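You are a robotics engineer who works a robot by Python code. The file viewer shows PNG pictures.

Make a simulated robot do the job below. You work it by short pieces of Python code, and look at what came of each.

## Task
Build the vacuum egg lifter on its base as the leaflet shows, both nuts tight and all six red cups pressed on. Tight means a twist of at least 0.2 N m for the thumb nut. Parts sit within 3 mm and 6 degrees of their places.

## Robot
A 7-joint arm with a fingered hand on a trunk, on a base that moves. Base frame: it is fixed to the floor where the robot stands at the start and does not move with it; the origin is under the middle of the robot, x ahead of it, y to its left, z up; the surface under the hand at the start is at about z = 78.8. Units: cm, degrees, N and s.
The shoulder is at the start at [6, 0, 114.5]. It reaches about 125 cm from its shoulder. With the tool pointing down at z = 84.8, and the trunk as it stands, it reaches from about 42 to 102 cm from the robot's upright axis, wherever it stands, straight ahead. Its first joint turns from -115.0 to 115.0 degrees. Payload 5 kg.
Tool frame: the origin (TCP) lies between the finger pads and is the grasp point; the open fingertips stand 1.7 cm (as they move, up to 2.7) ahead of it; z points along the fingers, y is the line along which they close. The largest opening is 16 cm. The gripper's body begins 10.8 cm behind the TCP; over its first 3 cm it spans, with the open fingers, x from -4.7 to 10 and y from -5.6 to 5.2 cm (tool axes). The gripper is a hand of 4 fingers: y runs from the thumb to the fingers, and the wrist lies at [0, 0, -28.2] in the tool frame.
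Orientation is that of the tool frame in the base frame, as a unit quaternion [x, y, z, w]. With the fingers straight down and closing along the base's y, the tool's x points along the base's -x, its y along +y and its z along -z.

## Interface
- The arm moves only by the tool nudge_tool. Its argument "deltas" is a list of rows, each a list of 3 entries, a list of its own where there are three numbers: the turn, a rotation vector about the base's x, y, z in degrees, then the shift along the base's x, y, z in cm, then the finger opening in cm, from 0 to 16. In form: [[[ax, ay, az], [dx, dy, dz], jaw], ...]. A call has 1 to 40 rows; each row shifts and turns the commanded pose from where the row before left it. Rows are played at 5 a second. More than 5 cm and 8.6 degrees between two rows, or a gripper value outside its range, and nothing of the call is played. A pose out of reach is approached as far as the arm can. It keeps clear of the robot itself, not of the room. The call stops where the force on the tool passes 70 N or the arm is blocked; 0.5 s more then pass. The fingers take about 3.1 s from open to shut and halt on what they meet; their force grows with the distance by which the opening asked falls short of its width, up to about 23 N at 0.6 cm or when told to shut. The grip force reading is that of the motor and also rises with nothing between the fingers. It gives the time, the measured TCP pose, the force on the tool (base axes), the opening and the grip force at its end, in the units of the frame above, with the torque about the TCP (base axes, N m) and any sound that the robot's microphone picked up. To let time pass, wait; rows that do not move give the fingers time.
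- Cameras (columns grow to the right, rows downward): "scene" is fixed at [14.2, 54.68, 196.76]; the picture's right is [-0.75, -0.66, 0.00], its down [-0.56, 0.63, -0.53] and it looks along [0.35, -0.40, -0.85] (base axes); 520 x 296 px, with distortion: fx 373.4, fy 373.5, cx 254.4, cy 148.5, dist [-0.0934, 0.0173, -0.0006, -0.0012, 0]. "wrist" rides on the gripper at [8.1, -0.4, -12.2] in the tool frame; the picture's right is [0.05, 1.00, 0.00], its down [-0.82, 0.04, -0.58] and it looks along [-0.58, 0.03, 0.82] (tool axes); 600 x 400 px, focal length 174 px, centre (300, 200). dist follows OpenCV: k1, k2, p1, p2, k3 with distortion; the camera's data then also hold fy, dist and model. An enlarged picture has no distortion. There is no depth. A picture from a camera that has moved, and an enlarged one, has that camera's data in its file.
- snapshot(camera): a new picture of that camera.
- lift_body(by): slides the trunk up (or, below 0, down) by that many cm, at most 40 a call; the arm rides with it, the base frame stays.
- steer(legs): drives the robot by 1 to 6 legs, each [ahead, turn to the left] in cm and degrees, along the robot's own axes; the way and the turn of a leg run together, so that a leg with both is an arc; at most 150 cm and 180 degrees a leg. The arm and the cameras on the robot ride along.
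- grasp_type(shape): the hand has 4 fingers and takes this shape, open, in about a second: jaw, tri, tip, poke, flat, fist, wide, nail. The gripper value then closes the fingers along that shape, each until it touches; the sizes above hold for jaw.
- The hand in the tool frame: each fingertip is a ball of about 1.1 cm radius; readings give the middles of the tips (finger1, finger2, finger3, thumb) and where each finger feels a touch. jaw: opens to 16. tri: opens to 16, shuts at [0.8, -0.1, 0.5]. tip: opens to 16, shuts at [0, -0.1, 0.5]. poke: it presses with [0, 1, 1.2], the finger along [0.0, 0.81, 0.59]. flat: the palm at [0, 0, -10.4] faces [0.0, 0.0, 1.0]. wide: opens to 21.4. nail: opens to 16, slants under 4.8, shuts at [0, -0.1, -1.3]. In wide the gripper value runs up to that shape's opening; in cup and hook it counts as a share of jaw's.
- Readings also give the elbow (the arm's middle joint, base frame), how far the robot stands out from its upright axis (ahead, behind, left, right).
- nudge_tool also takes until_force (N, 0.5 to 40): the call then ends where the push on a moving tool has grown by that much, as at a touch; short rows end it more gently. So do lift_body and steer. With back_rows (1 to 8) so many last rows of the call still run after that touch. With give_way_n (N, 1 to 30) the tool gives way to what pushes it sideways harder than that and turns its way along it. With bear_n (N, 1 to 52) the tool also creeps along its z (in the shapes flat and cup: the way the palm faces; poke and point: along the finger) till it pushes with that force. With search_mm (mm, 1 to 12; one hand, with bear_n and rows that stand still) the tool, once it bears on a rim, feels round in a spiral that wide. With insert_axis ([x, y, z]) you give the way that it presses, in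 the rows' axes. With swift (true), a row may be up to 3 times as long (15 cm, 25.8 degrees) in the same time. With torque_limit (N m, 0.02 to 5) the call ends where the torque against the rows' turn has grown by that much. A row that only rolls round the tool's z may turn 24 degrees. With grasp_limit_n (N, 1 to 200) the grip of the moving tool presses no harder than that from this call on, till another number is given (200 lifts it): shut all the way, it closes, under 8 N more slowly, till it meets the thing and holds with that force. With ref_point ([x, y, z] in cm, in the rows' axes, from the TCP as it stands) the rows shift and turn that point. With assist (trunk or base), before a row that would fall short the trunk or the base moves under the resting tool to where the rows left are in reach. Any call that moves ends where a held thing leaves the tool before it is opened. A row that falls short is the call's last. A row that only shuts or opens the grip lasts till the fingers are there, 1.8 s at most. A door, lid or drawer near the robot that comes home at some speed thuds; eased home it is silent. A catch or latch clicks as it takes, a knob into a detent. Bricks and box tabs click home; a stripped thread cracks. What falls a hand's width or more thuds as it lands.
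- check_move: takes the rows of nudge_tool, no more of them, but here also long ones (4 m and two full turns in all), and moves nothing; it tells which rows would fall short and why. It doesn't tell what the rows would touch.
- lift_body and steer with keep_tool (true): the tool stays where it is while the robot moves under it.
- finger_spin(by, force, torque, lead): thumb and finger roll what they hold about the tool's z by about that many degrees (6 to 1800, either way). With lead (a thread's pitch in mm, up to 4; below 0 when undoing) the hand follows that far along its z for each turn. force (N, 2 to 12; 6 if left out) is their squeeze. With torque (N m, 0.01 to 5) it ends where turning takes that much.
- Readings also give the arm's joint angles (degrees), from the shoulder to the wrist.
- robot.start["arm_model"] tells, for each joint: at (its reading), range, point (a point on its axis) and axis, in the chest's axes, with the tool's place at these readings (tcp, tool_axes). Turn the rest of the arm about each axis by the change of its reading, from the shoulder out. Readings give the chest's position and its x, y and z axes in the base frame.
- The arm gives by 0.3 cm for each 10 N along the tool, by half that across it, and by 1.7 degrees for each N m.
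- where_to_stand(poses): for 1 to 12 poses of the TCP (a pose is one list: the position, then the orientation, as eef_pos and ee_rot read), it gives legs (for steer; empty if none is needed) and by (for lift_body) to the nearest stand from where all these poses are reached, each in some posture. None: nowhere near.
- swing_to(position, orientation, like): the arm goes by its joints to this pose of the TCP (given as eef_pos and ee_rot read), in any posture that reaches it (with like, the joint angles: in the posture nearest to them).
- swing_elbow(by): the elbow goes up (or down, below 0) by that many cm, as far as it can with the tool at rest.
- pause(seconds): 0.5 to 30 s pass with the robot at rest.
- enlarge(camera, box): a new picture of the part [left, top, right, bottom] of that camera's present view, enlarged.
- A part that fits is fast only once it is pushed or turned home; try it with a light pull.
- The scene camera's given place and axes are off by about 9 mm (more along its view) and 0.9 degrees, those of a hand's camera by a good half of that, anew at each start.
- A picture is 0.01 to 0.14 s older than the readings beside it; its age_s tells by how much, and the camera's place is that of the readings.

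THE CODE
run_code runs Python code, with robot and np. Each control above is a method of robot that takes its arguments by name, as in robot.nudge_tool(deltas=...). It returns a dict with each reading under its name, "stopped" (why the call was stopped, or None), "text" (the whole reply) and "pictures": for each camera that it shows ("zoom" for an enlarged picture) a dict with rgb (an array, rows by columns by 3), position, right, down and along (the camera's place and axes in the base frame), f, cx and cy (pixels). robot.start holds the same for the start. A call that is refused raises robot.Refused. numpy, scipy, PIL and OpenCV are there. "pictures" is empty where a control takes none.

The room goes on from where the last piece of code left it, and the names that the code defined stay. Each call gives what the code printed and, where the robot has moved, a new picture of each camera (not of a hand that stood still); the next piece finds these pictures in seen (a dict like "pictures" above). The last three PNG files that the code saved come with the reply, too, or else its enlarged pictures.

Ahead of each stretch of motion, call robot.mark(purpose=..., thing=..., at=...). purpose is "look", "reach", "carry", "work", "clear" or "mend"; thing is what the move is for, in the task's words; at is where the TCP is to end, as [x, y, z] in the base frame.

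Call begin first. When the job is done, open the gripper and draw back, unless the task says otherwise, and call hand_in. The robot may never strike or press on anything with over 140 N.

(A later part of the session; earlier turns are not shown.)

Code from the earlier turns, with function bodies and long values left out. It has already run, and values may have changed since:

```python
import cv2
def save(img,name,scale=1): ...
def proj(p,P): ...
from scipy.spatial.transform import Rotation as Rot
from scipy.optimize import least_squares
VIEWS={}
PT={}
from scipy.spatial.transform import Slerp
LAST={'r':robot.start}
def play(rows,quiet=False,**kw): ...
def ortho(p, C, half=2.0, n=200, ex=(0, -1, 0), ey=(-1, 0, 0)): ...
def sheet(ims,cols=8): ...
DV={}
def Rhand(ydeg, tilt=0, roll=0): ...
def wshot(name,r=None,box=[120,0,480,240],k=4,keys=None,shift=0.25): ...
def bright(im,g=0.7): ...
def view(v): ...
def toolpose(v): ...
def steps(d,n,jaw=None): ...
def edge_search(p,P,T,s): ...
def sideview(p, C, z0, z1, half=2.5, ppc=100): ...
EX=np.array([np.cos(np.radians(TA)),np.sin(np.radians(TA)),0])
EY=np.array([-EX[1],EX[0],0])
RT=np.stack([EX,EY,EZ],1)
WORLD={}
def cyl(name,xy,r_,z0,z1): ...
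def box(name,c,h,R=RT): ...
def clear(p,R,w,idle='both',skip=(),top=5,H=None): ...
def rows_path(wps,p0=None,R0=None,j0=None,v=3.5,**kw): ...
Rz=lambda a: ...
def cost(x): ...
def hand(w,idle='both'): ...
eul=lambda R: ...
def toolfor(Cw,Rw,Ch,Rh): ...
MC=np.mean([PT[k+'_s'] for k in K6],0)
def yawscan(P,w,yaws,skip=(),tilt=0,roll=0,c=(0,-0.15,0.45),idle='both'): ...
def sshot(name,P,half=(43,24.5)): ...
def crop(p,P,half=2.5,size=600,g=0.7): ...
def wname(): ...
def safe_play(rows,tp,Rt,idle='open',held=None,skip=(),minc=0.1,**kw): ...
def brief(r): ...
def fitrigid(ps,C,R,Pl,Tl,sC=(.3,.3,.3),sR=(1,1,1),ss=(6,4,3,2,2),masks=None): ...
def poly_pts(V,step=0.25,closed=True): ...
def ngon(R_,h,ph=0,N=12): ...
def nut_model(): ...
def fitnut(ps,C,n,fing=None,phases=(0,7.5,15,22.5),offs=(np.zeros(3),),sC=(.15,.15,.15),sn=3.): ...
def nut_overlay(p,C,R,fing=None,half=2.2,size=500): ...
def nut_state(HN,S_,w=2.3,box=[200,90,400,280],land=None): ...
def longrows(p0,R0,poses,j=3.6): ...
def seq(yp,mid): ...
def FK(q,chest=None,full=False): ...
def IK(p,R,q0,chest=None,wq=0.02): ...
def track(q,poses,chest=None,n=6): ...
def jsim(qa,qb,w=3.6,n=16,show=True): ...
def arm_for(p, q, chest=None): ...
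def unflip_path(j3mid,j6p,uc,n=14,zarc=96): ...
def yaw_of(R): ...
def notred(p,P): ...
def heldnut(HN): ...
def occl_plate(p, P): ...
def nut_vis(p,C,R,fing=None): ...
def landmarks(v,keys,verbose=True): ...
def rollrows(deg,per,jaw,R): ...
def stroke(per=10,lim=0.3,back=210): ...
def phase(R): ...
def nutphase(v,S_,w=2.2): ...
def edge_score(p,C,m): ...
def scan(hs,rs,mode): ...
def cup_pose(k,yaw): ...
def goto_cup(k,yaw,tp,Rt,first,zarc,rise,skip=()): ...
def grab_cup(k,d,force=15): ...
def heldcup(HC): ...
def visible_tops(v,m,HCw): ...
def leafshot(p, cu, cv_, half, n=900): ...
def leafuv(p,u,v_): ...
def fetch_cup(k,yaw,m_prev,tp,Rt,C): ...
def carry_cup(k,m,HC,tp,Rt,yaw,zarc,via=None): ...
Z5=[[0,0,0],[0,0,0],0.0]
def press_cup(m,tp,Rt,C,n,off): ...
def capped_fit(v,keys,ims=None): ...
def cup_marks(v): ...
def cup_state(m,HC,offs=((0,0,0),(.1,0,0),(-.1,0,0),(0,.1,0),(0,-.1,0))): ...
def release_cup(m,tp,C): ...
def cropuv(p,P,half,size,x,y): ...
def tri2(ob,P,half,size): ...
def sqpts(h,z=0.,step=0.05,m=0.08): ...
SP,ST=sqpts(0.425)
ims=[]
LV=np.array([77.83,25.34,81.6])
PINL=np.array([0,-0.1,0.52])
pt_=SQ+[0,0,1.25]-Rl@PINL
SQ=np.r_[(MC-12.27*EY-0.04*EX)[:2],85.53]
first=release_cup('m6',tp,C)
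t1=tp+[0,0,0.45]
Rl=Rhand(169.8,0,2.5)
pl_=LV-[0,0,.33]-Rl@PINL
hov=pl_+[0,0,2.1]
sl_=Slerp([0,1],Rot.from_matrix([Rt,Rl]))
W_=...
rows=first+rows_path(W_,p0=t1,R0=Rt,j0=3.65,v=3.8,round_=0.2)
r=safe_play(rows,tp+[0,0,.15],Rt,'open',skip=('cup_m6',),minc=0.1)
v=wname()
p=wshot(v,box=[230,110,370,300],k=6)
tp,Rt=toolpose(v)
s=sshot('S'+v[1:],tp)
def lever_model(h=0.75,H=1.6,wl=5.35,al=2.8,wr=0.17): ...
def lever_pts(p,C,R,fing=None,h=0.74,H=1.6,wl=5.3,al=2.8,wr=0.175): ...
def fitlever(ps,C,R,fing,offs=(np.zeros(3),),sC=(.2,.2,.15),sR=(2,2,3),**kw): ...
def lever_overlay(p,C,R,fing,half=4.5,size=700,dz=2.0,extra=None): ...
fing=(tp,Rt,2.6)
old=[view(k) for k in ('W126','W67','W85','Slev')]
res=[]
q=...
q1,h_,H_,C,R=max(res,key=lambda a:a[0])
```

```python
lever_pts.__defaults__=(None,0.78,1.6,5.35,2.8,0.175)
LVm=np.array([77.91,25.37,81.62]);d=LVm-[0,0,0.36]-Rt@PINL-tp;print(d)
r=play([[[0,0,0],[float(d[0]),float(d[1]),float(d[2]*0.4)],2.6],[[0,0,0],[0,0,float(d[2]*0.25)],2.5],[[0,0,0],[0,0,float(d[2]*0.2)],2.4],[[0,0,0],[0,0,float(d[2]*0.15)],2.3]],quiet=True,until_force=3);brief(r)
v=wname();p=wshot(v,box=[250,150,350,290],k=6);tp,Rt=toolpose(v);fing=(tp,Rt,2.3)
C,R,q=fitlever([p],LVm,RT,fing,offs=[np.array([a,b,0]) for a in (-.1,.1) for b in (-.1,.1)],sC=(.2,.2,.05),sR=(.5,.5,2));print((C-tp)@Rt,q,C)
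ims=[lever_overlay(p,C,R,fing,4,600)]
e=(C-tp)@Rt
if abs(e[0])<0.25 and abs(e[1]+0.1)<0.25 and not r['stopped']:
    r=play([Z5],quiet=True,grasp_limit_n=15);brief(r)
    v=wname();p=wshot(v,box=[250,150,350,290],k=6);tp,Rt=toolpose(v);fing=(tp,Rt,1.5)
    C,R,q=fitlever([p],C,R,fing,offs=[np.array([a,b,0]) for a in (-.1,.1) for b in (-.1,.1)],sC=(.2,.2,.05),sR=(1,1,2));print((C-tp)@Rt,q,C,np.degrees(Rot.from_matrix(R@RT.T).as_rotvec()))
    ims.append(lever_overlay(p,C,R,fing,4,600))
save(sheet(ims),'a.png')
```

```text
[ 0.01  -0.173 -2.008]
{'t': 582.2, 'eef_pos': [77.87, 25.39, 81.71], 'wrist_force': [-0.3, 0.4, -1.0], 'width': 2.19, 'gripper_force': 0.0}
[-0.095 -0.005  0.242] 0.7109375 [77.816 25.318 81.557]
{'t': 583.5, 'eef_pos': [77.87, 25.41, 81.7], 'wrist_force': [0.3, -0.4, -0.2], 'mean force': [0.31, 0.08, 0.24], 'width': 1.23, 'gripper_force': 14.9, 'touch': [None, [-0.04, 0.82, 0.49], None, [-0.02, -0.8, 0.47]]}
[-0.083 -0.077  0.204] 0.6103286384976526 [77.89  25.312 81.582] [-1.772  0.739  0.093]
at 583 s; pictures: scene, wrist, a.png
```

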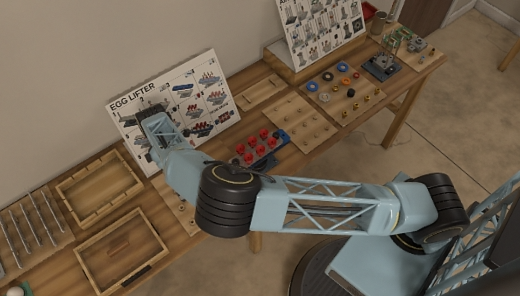

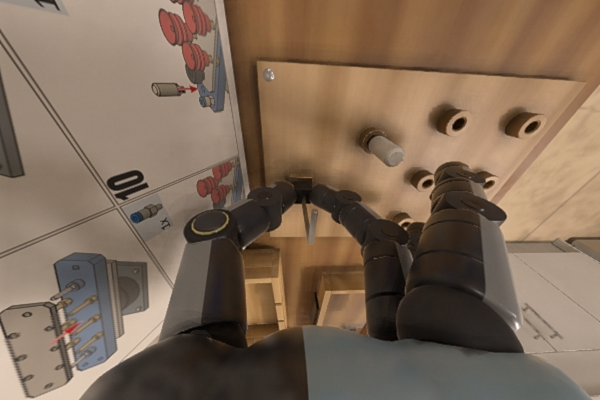

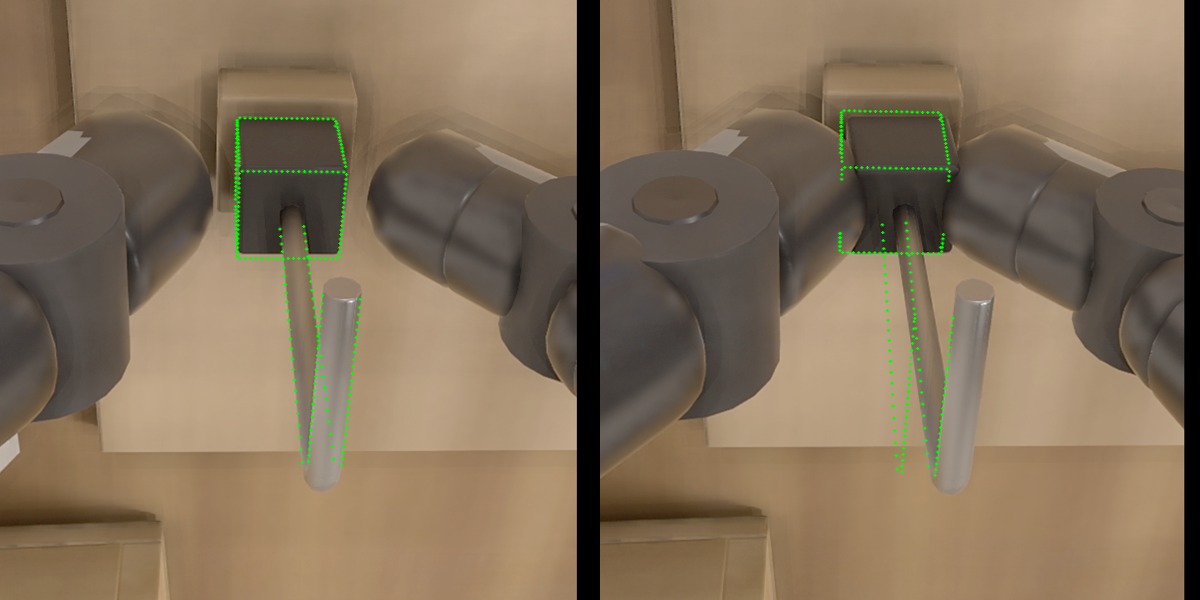

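```python
robot.mark(purpose='carry',thing='sensor with wire',at=[57.25,-9.9,87.3])
r=play([[[0,0,0],[0,0,z],0.0] for z in (0.25,0.45,0.6,0.7,0.6)],quiet=True);brief(r)
v=wname();p=wshot(v,box=[250,150,350,290],k=6);tp,Rt=toolpose(v);fing=(tp,Rt,1.5)
def fitlever2(ps,C,R,fing,rots=((0,0),(0,-2.5),(0,2.5),(-2,0),(2,0)),offs=((0,0,0),(.1,0,0),(-.1,0,0)),**kw):
    best=None
    for a,b in rots:
        R_=R@Rot.from_rotvec(np.radians([a,b,0])).as_matrix()
        res=fitlever(ps,C,R_,fing,offs=[R@np.array(o) for o in offs],**kw)
        if best is None or res[2]>best[2]: best=res
    return best
C,R,q=fitlever2([p],tp+Rt@np.array([-.08,0.05,0.2]),RT@Rot.from_rotvec(np.radians([0,-2.5,0])).as_matrix(),fing,sC=(.2,.2,.08),sR=(2,2,2))
HL=((C-tp)@Rt,Rt.T@R);print(HL[0],q,np.degrees(Rot.from_matrix(RT.T@R).as_rotvec()))
save(sheet([lever_overlay(p,C,R,fing,4,800)]),'a.png')
```

```text
{'t': 585.0, 'eef_pos': [77.82, 25.39, 84.44], 'wrist_force': [0.3, 0.2, -0.5], 'width': 1.23, 'gripper_force': 14.9, 'touch': [None, [0.01, 0.82, 0.52], None, [0.02, -0.69, 0.43]]}
[-0.111  0.089  0.169] 0.64 [-0.213 -1.578  0.156]
at 585 s; pictures: scene, wrist, a.png
```

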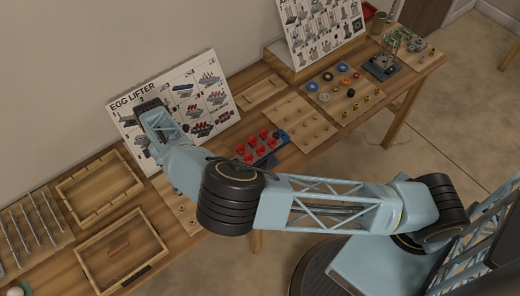

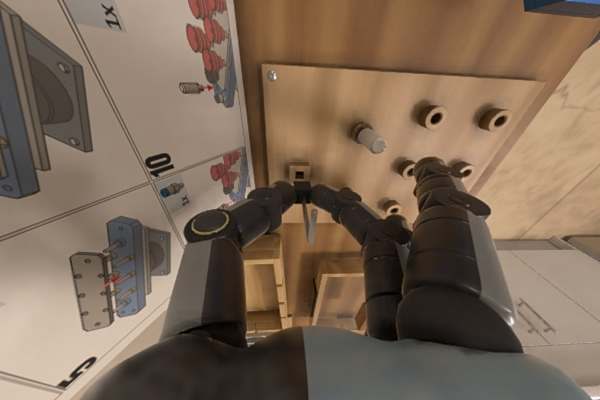

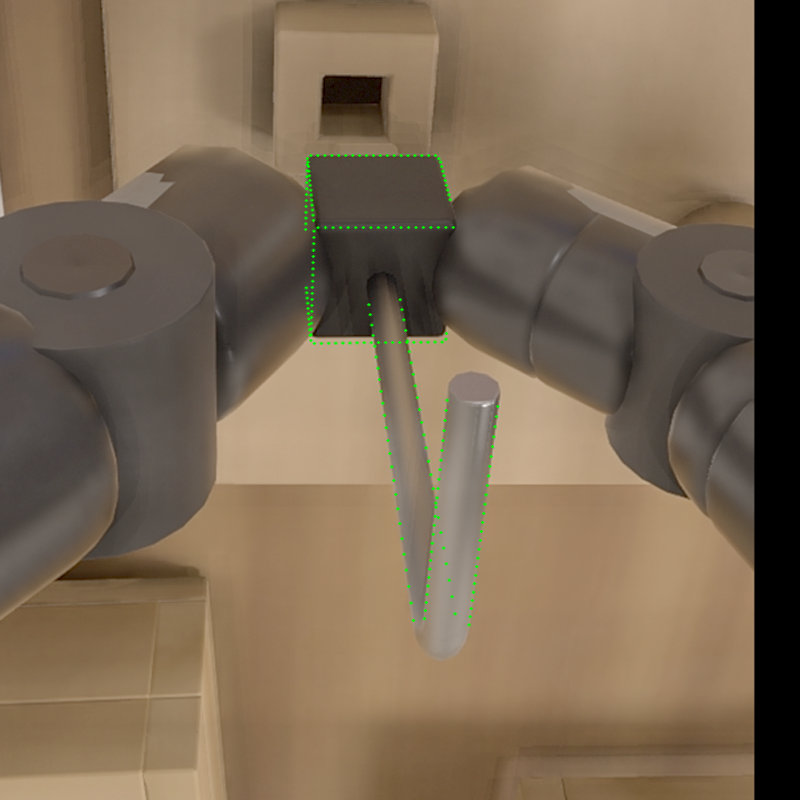

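```python
for k in ('lever','levwire','leverarm'): WORLD.pop(k)
RQ=Rz(-10.25)
ph,Rh=toolfor(SQ+[0,0,1.6+1.6],RQ,HL[0],HL[1]);print(ph,yaw_of(Rh),Rh[:,2])
held=(1.3,[list(HL[0]-HL[1][:,2]*0.8)+[1.1],list(HL[0]-HL[1][:,2]*2.3)+[0.55]])
sl_=Slerp([0,1],Rot.from_matrix([Rt,Rh]))
W_=[(tp+[-0.5,-1.2,4.0],Rt,0.0,2.5),(np.array([72.0,15.0,94.5]),sl_(.3).as_matrix(),0.0),(np.array([63.5,-1.5,95.5]),sl_(.8).as_matrix(),0.0),(ph+[0.5,0.6,5.3],Rh,0.0),(ph+[0,0,2.0],Rh,0.0,2.2),(ph,Rh,0.0,1.2)]
rows=rows_path(W_,p0=tp,R0=Rt,v=3.6,round_=0.2)
r=safe_play(rows,tp,Rt,'both',held=held,minc=0.3);brief(r);print(r['joint angles'])
v=wname();p=wshot(v,box=[240,130,360,290],k=6);tp,Rt=toolpose(v);fing=(tp,Rt,1.5);s=sshot('S'+v[1:],tp)
C,R,q=fitlever2([p],tp+Rt@HL[0],Rt@HL[1],fing,rots=((0,0),),sC=(.2,.2,.08),sR=(2,2,2))
print((C-tp)@Rt,q,np.degrees(Rot.from_matrix(RT.T@R).as_rotvec()),'top-hole',(C-SQ)@RT)
hp_=SQ+SP@RQ.T
save(sheet([lever_overlay(p,C,R,fing,4,750,dz=0,extra=hp_),lever_overlay(s,C,R,fing,5,750,dz=0,extra=hp_)]),'a.png')
```

```text
[ 57.361 -10.01   88.892] 169.4812668783104 [-0.07   0.017 -0.997]
18 [(0.36, ('held', 'man'), 17), (0.71, ('held', 'cup_m3'), 11), (1.07, ('held', 'nutR'), 15)] every row is in reach
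{'t': 588.9, 'eef_pos': [57.28, -9.92, 88.75], 'wrist_force': [-0.4, 0.0, -0.6], 'width': 1.23, 'gripper_force': 15.0, 'touch': [None, [0.05, 0.84, 0.5], None, [-0.04, -0.75, 0.35]]}
[-36.4, 50.0, -61.2, 121.8, 58.0, 52.2, 129.0]
[-0.103  0.154  0.214] 0.5851528384279476 [1.672 0.187 0.104] top-hole [-0.156 -0.044  3.007]
at 589 s; pictures: scene, wrist, a.png
```

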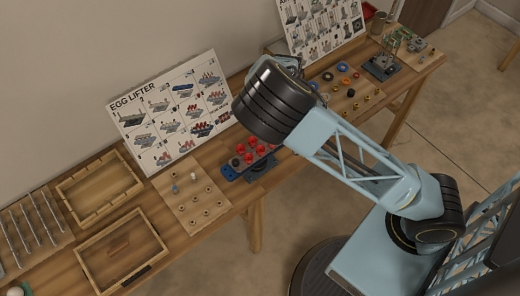

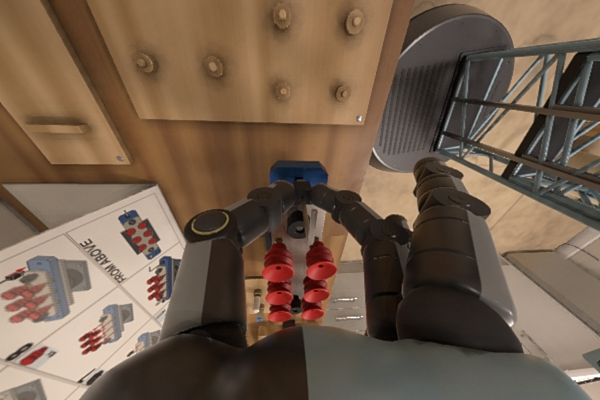

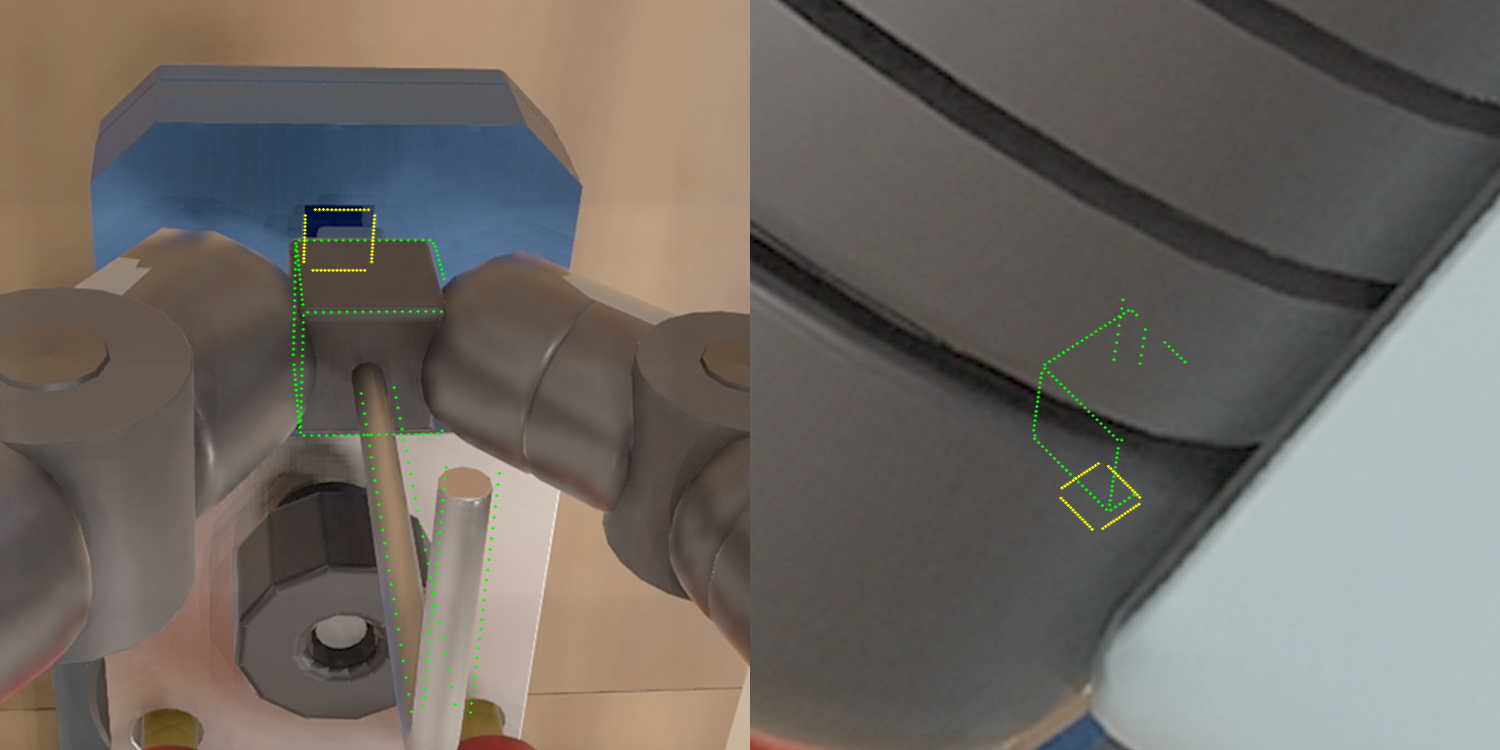

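```python
vh=v;print(vh,[k for k in VIEWS][-8:])
def lever_pts2(p,C,R,fing,par):
    hx,hy,H,wl,al,wr,rb=par;cam=(p['position']-C)@R;P=[];T=[]
    # front face outline (toward -y) and far top edge of the block
    for a,b in (([-hx+.1,-hy,0],[hx-.1,-hy,0]),([-hx+.1,-hy+.03,-H+.03],[hx-.1,-hy+.03,-H+.03]),([-hx+.1,hy-.03,-.03],[-.3,hy-.03,-.03]),([.3,hy-.03,-.03],[hx-.1,hy-.03,-.03]),([-hx,-hy+.05,-.1],[-hx,-hy+.05,-H+.1]),([hx,-hy+.05,-.1],[hx,-hy+.05,-H+.1])):
        a=np.array(a,float);b=np.array(b,float)
        for u in np.linspace(0,1,14): P.append(a+(b-a)*u);T.append((b-a)/np.linalg.norm(b-a))
    for a,b,n_ in (([0,0,.15],[0,0,wl*0.55],18),([0,-rb-.3,wl],[0,-al+.1,wl],22)):
        a=np.array(a,float);b=np.array(b,float);t_=(b-a)/np.linalg.norm(b-a)
        for u in np.linspace(0,1,n_):
            Q=a+(b-a)*u;w_=np.cross(t_,cam-Q);w_/=np.linalg.norm(w_);P+=[Q+wr*w_,Q-wr*w_];T+=[t_,t_]
    for th in np.linspace(0,2*np.pi,36,endpoint=False): P.append([wr*np.cos(th),-al,wl+wr*np.sin(th)]);T.append([-np.sin(th),0,np.cos(th)])
    return np.array(P,float),np.array(T,float)
def edges_data(p,C,R,par,s_):
    P,T=lever_pts2(p,C,R,None,par);q=dict(p,f32=[p['rgb'][...,c].astype(np.float32) for c in range(3)]);return edge_search(q,C+P@R.T,T@R.T,s_)
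def ov2(p,C,R,par,half=3.6,size=640,extra=None,dz=1.5):
    c=C+R[:,2]*dz;im=crop(p,c,half,size,g=0.55).copy();P,_=lever_pts2(p,C,R,None,par);uv0=proj(p,c)[0];hp=half*p['f']/((c-p['position'])@p['along']);s_=size/(2*hp)
    for Q,col in ((C+P@R.T,(0,255,0)),)+(((extra,(255,255,0)),) if extra is not None else ()):
        for q in (proj(p,Q)-uv0)*s_+size/2-.5: cv2.circle(im,(int(round(q[0]*8)),int(round(q[1]*8))),6,col,-1,cv2.LINE_AA,3)
    return im
# the two views of the sensor standing in its socket share one pose and one shape
va,vb='W127','W128';par=np.array([0.78,0.78,1.6,5.35,2.85,0.175,0.4]);Ca=np.array([77.91,25.37,81.6]);Cb=np.array([77.816,25.318,81.557]);x=np.r_[par[:6],Ca,Cb,0,0,0]
for s_ in (14,10,6,4,3,2):
    R_=RT@Rot.from_rotvec(np.radians(x[12:15])).as_matrix();D=[edges_data(view(k),x[6+3*i:9+3*i],R_,np.r_[x[:6],.4],s_) for i,k in enumerate((va,vb))]
    def f_(y):
        R_=RT@Rot.from_rotvec(np.radians(y[12:15])).as_matrix();o=[]
        for i,k in enumerate((va,vb)):
            C_=y[6+3*i:9+3*i];P,_=lever_pts2(view(k),C_,R_,None,np.r_[y[:6],.4]);q,N,w=D[i];o.append(((proj(view(k),C_+P@R_.T)-q)*N).sum(1)*w/max(.5,s_/4))
        o=np.concatenate(o);return np.r_[np.sign(o)*np.sqrt(np.log1p(o*o)),(y[0]-.79)/.01,(y[1]-.79)/.02,(y[2]-1.6)/.03,(y[3]-5.35)/.1,(y[4]-2.85)/.1,(y[8]-81.6)/.05,(y[11]-81.6)/.05,y[12:14]/.1,y[14]/1]
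    x=least_squares(f_,x,x_scale=[.02]*12+[.2]*3).x
par=np.r_[x[:6],.4];print(x);R_=RT@Rot.from_rotvec(np.radians(x[12:15])).as_matrix()
save(sheet([ov2(view(va),x[6:9],R_,par),ov2(view(vb),x[9:12],R_,par)]),'a.png')
```

```text
W131 ['W126', 'W127', 'S127', 'W128', 'W129', 'W130', 'W131', 'S131']
[ 0.775  0.784  1.612  5.324  2.769  0.177 77.91  25.409 81.613 77.806 25.285 81.558 -0.028 -0.169  0.075]
at 589 s; pictures: a.png
```

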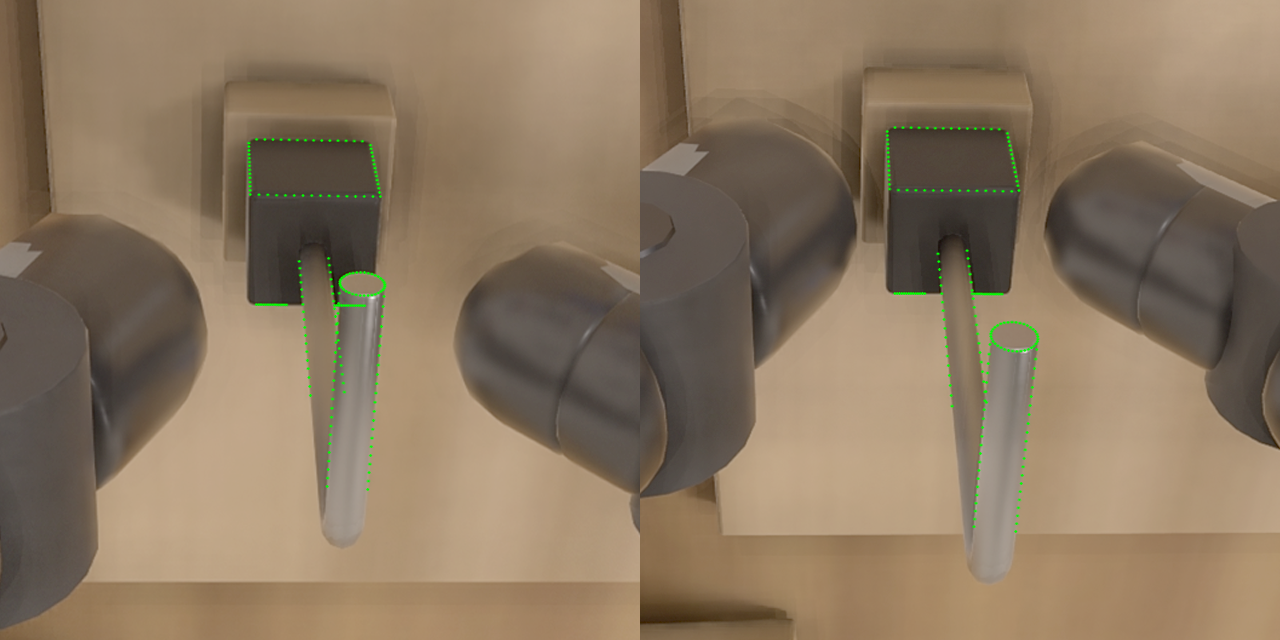

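```python
def fitlev3(p,C,R,rots=((0,0),),sC=(.2,.2,.08),sR=(5,3,3)):
    best=None
    for a,b in rots:
        R0=R@Rot.from_rotvec(np.radians([a,b,0])).as_matrix();x=np.zeros(6)
        pose=lambda y:(C+y[:3],R0@Rot.from_rotvec(np.radians(y[3:])).as_matrix())
        for s_ in (12,8,5,3,2):
            q,N,w=edges_data(p,*pose(x),par,s_)
            def o_(y):
                C_,R_=pose(y);P,_=lever_pts2(p,C_,R_,None,par);return ((proj(p,C_+P@R_.T)-q)*N).sum(1)*w/max(.5,s_/4)
            def f_(y): o=o_(y);return np.r_[np.sign(o)*np.sqrt(np.log1p(o*o)),y[:3]/np.array(sC),y[3:]/np.array(sR)]
            x=least_squares(f_,x,x_scale=[.02]*3+[.2]*3).x
        sc=float(((np.abs(o_(x))<1.5)&(w>0.3)).mean())
        if best is None or sc>best[2]: best=pose(x)+(sc,)
    return best
def lever_now(v,HL,rots):
    p=view(v);tp,Rt=toolpose(v);C,R,q=fitlev3(p,tp+Rt@HL[0],Rt@HL[1],rots)
    print(v,'in tool',(C-tp)@Rt,np.degrees(Rot.from_matrix(HL[1].T@Rt.T@R).as_rotvec()),round(q,2),'| world lean',np.degrees(Rot.from_matrix(RQ.T@R).as_rotvec()));return C,R
for k in ('W130','W131'): C,R=lever_now(k,HL,((0,0),(-2,0),(-4,0),(2,0),(-6,0)))
p=view(vh);tp,Rt=toolpose(vh)
# manifold end: its top outline and the hole's near edges
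EP,ET=poly_pts([[-3,-12.4,0],[-3,-12.85,0]],0.06,closed=False)
parts=[poly_pts([[-2.0,-13.8,0],[2.0,-13.8,0]],0.15,closed=False),poly_pts([[-3,-12.75,0],[-3,-12.0,0]],0.08,closed=False),poly_pts([[3,-12.75,0],[3,-12.0,0]],0.08,closed=False)]
im=bright(ortho(p,SQ,(3.3,2.0),1320,ex=-RQ[:,0],ey=RQ[:,1]),0.55).copy();cv2.rectangle(im,(660-85,400-85),(660+85,400+85),(0,255,0),1)
save(im,'b.png');save(ov2(p,C,R,par,4,900,extra=SQ+SP@RQ.T,dz=0.5),'a.png')
```

```text
W130 in tool [-0.048  0.083  0.126] [ 0.107  0.04  -0.272] 0.85 | world lean [-0.1   -1.539  0.055]
W131 in tool [-0.048  0.073  0.124] [ 0.124  0.02  -0.342] 0.75 | world lean [ 0.208  0.234 -0.229]
at 589 s; pictures: b.png, a.png
```

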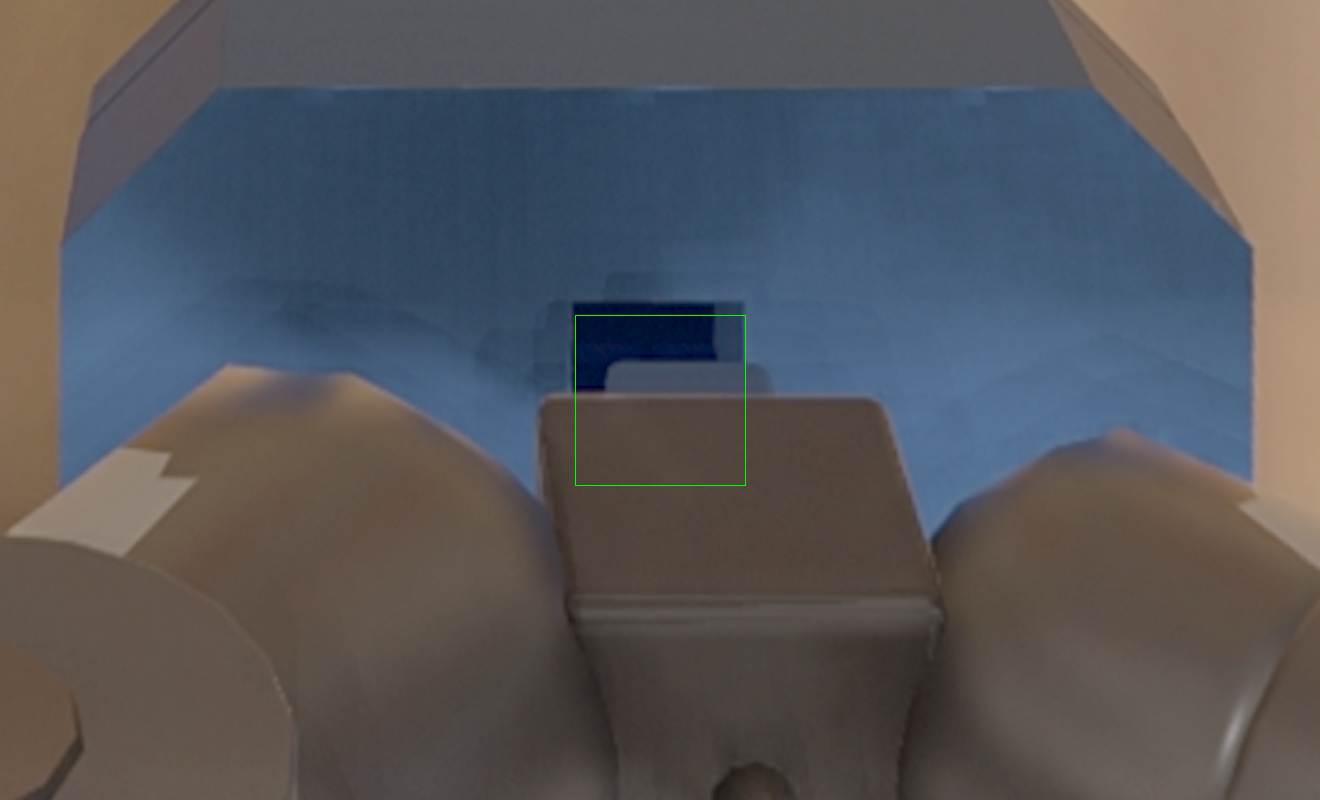

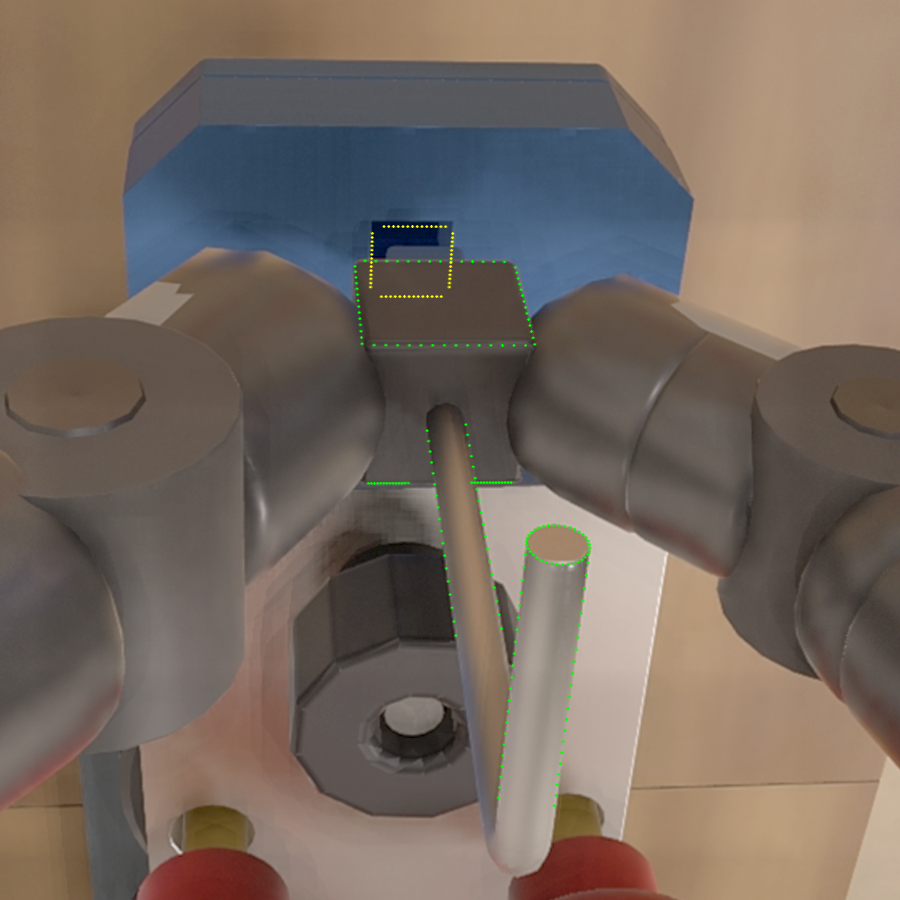

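```python
HL=((C-tp)@Rt,Rt.T@R)
Cpeg=C-2.8*R[:,2];o=(Cpeg-SQ)@RQ;print('block top',(C-SQ)@RQ,'peg end',o)
cam=(p['position']-SQ)@RQ;hgt=(-0.19-(o[1]-0.39))/((o[1]-0.39-cam[1])/cam[2]);print('camera',cam,'peg end above the surface (as seen)',hgt,'-> peg length',(C-SQ)[2]-1.6-hgt)
d=RQ@np.array([-o[0]+0.005,-o[1]-0.02,0]);z0=LAST['r']['eef_pos'][2];gap=(C-SQ)[2]-1.6+0.1
robot.mark(purpose='work',thing='sensor, into the square hole',at=(tp+d-[0,0,gap]).round(1).tolist())
r=play([[[0,0,0],[float(d[0]),float(d[1]),-0.1],0.0]]+steps([0,0,-(gap+0.2)],10,0.0),quiet=True,until_force=3.0);brief(r)
print('left to go',gap-(z0-r['eef_pos'][2]))
v=wname();p=wshot(v,box=[240,130,360,290],k=6);tp,Rt=toolpose(v);C,R=lever_now(v,HL,((0,0),(-2,0),(2,0)));print('block top',(C-SQ)@RQ)
save(ov2(p,C,R,par,4,900,extra=SQ+SP@RQ.T,dz=0.5),'a.png')
```

```text
block top [-0.069 -0.1    3.09 ] peg end [-0.08 -0.09  0.29]
camera [ 1.575 -8.726 15.641] peg end above the surface (as seen) 0.5500398621512476 -> peg length 0.9402707243826126
STOPPED: stopped in row 11: the force on the tool changed by as much as was asked; the commanded pose now lies on the row's line, as far along as the tool got
{'t': 591.7, 'eef_pos': [57.3, -10.05, 87.37], 'wrist_force': [-0.8, 0.0, 0.4], 'width': 1.06, 'gripper_force': 14.7, 'touch': [None, [0.05, 0.97, 0.45], None, [0.02, -0.67, 0.27]], 'stopped': "stopped in row 11: the force on the tool changed by as much as was asked; the commanded pose now lies on the row's line, as far along as the tool got"}
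left to go 0.2103105865338648
W132 in tool [-0.101  0.091  0.066] [-1.889  0.318  0.897] 0.52 | world lean [-1.721  0.574  0.686]
block top [-0.025 -0.122  1.749]
at 592 s; pictures: scene, wrist, a.png
```

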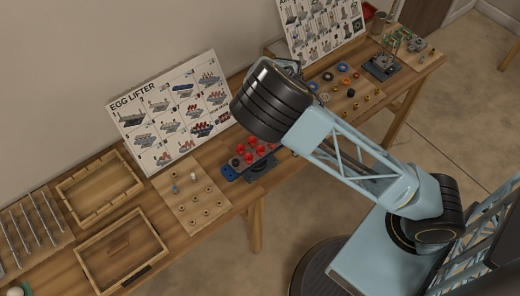

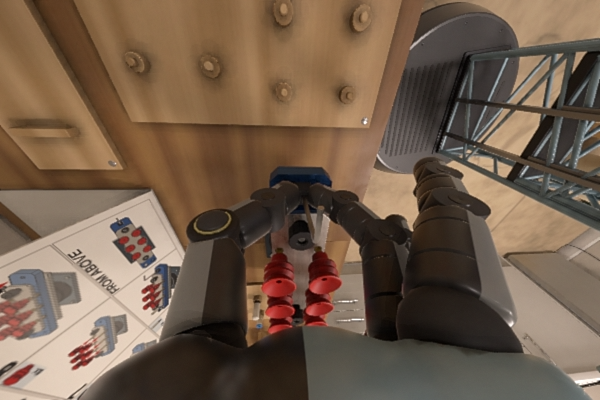

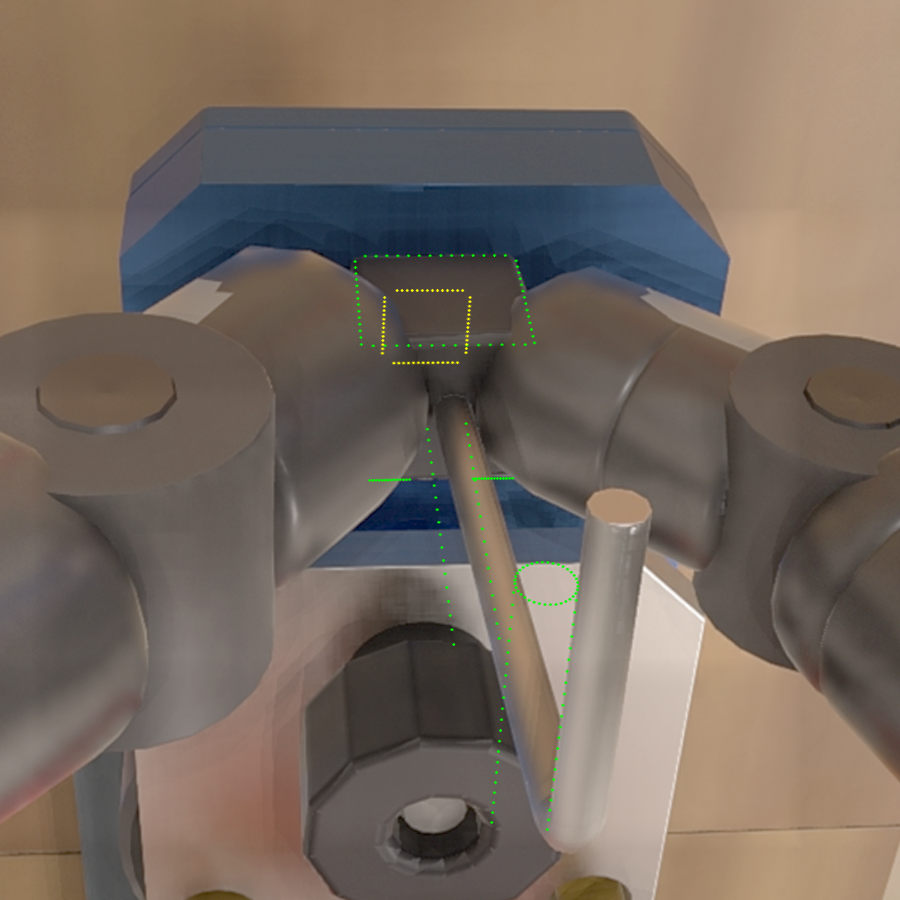

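```python
print(r['fingertips'])
C,R=lever_now(v,HL,((0,-3),(1.5,-3),(1.5,-4.5),(0,-2)));print('block top',(C-SQ)@RQ)
r=play([[[0,0,0],[0,0,0],1.6],[[0,0,0],[0,0,0.1],2.1],[[0,0,0],[0,0,0.25],2.3]],quiet=True);brief(r)
v=wname();p=wshot(v,box=[240,130,360,290],k=6);tp,Rt=toolpose(v)
C,R,q=fitlev3(p,SQ+[0,0,1.65],RQ,((0,0),(0,-2),(2,0),(-2,0),(0,2)),sC=(.15,.15,.15));print('block top',(C-SQ)@RQ,np.degrees(Rot.from_matrix(RQ.T@R).as_rotvec()),q)
save(ov2(p,C,R,par,4,900,dz=0.5),'a.png')
im=bright(ortho(p,SQ,(3.3,2.0),1320,ex=-RQ[:,0],ey=RQ[:,1]),0.55).copy();cv2.rectangle(im,(660-160,400-160),(660+160,400+160),(0,255,0),1);save(im,'b.png')
```

```text
[[2.99, 10.03, 0.36], [-0.07, 1.22, 0.51], [-2.98, 9.54, 0.36], [0.03, -1.36, 0.22]]
W132 in tool [ 0.062  0.148 -0.09 ] [ 1.858 -2.694  0.108] 0.81 | world lean [ 2.018 -2.444 -0.116]
block top [-0.07  -0.285  1.908]
{'t': 593.2, 'eef_pos': [57.39, -9.93, 87.64], 'wrist_force': [0.6, 0.0, 1.5], 'width': 2.27, 'gripper_force': 0.0}
block top [ 0.129 -0.246  1.924] [ 0.191  0.074 -0.119] 0.855
at 593 s; pictures: scene, wrist, a.png, b.png
```

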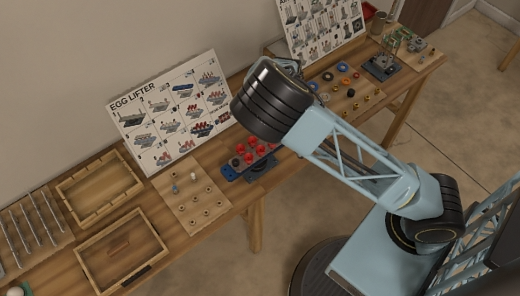

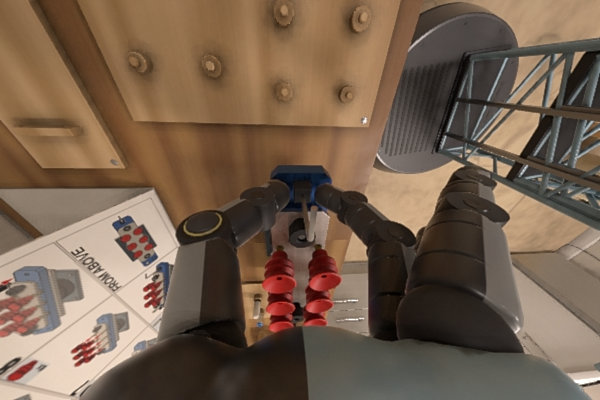

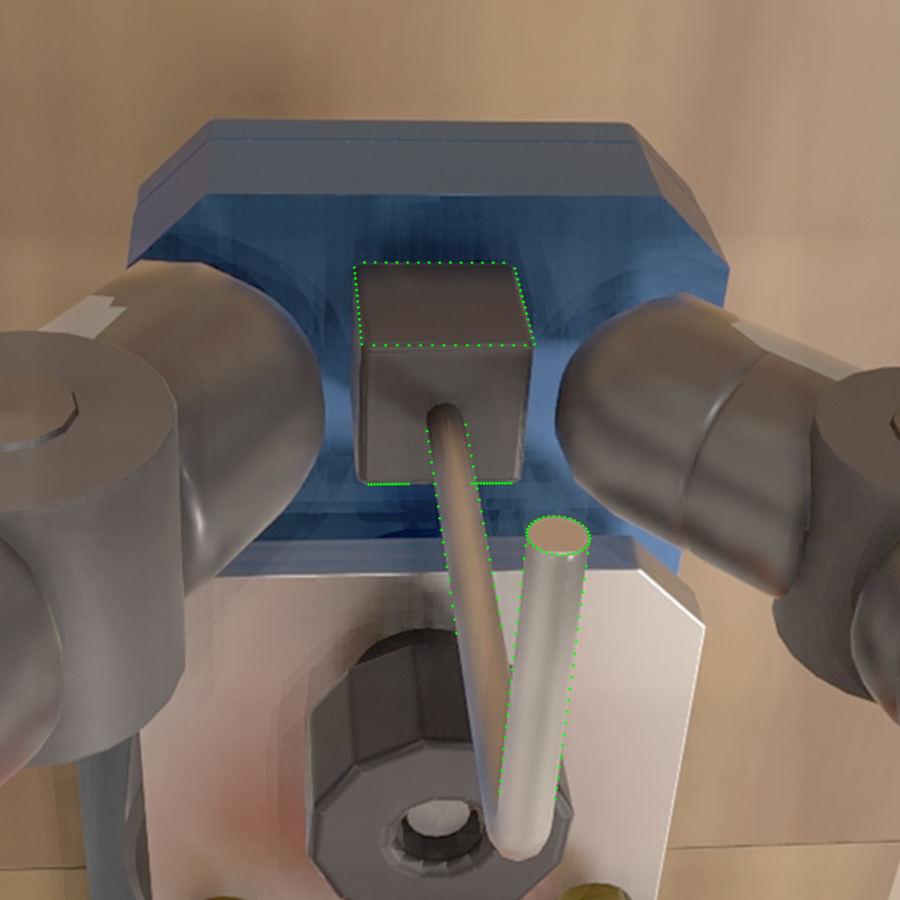

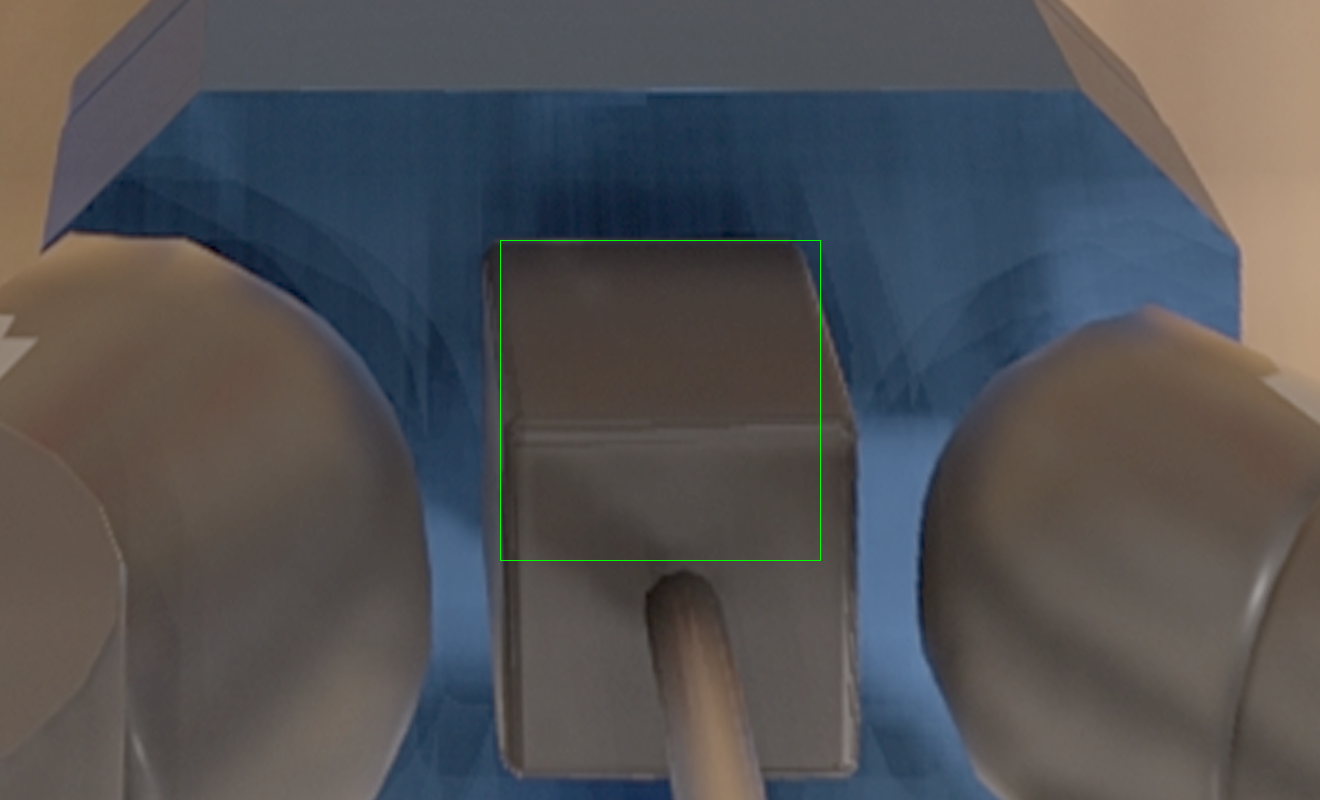

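```python
e=Rt@np.array([0.0,0.0,0]);u_off=0.09
ctr=(SQ+RQ@np.array([u_off,0.0,0])+[0,0,1.6]-tp)@Rt;print('block top in tool',ctr)
d=Rt@np.array([ctr[0],ctr[1]+0.03,0]);d[2]=0
r=play([[[0,0,0],(d*0.5+[0,0,0.6]).tolist(),2.1],[[0,0,0],(d*0.5+[0,0,0.5]).tolist(),1.5],[[0,0,0],[0,0,0.1],0.9],[[0,0,0],[0,0,-0.1],0.9]],quiet=True);brief(r)
r=play(steps([0,0,-1.3],7,0.9),quiet=True,until_force=10);brief(r)
v=wname();p=wshot(v,box=[240,130,360,290],k=6);tp,Rt=toolpose(v);save(crop(p,SQ+[0,0,2],4,700,g=0.55),'a.png')
```

```text
block top in tool [-0.181  0.075  0.547]
{'t': 594.5, 'eef_pos': [57.27, -9.88, 88.83], 'wrist_force': [-1.1, 0.2, 0.8], 'width': 1.07, 'gripper_force': 8.3, 'touch': [None, [0.06, 0.08, 0.41], None, None]}
{'t': 596.4, 'eef_pos': [57.19, -9.56, 87.42], 'wrist_force': [-0.6, -0.5, -0.7], 'width': 0.96, 'gripper_force': 4.4, 'touch': [None, [-0.07, 0.71, 0.45], None, [0.03, -0.89, 0.47]]}
at 597 s; pictures: scene, wrist, a.png
```

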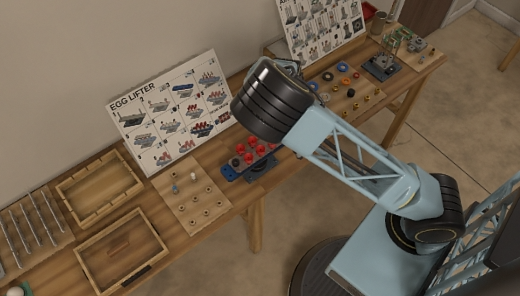

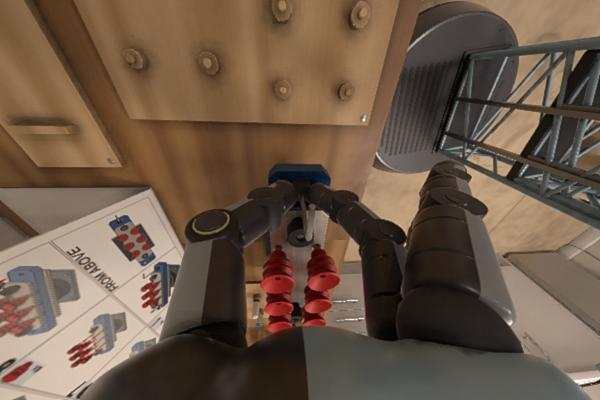

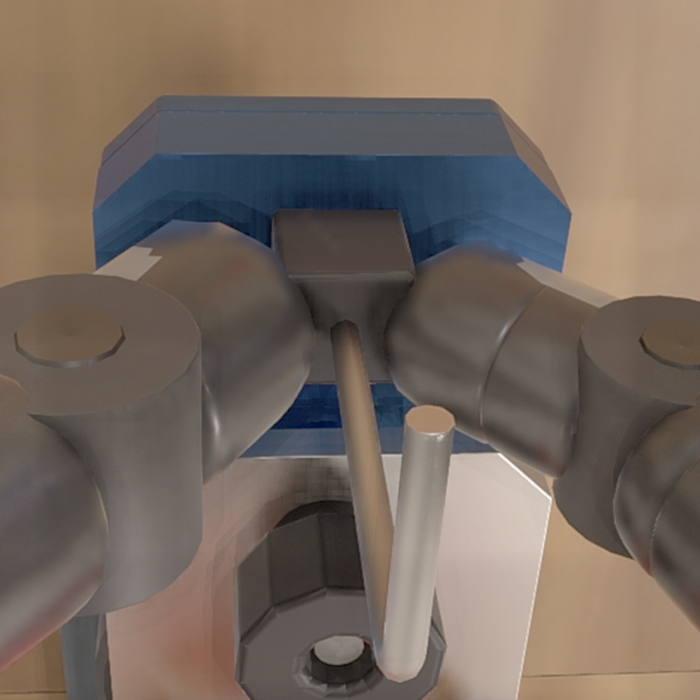

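```python
box('lever',SQ+[0,0,.8],(.8,.8,.8));cyl('levwire',SQ,0.18,87.1,92.65);box('leverarm',SQ-1.45*EY+[0,0,6.93],(.18,1.5,.18))
ims=[]
for nm,P0 in (('fit',np.array([72.47,29.37,81.3])),('sil',np.array([71.06,21.93,81.9]))):
    for k in ('W126','W89','W85','Slev'):
        p_=view(k);uv=proj(p_,P0)[0]
        if 0<uv[0]<p_['rgb'].shape[1] and 0<uv[1]<p_['rgb'].shape[0]:
            im=sideview(p_,P0,78.8,84.6,1.8,90).copy();cv2.putText(im,k,(230,500),0,.6,(0,255,0),1);ims.append(im)
save(sheet(ims,8),'a.png')
print(PT['mF_s'],(PT['mF_s']-MC)@RT,(PT['mS_s']-MC)@RT,PT['fit'],PT['sil'])
YW=range(-200,11,15)
print('fit pick',yawscan(np.r_[PT['fit'][:2],81.9],2.5,YW,skip=('fit',),roll=4,c=PINL))
print('fit put ',yawscan(np.r_[PT['mF_s'][:2],87.43],2.2,YW,skip=(),roll=4,c=PINL))
cyl('fitput',PT['mF_s'],0.75,85.5,88.0)
print('sil pick',yawscan(np.r_[PT['sil'][:2],83.0],2.5,YW,skip=('fit','sil'),roll=4,c=PINL))
print('sil put ',yawscan(np.r_[PT['mS_s'][:2],88.55],2.2,YW,skip=(),roll=4,c=PINL));WORLD.pop('fitput')
```

```text
[60.138 14.611 85.531] [-1.514 12.344  0.007] [ 1.491 12.341  0.007] [72.492 29.368 82.191] [71.068 21.937 83.39 ]
fit pick -200:1.58 -185:1.58 -170:1.58 -155:1.38 -140:1.58 -125:0.32 -110:0.59 -95:0.86 -80:0.21 -65:1.38 -50:1.58 -35:0.97 -20:0.78 -5:0.88 10:0.83
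fit put  -200:0.4 -185:0.4 -170:0.4 -155:0.04 -140:-0.25 -125:-1.15 -110:-1.13 -95:-2.13 -80:-1.22 -65:-1.66 -50:-1.61 -35:-0.05 -20:0.6 -5:0.65 10:0.19
sil pick -200:2.67 -185:2.49 -170:-0.5 -155:-1.77 -140:-0.92 -125:-1.77 -110:-1.04 -95:1.57 -80:2.68 -65:2.68 -50:2.53 -35:1.62 -20:1.43 -5:1.53 10:1.47
sil put  -200:-0.33 -185:-0.35 -170:-0.2 -155:-0.85 -140:-1.26 -125:-1.01 -110:-1.71 -95:-0.86 -80:-1.75 -65:-0.21 -50:-0.04 -35:-0.53 -20:-0.8 -5:-0.82 10:-0.65
at 597 s; pictures: none, as the robot has not moved
```

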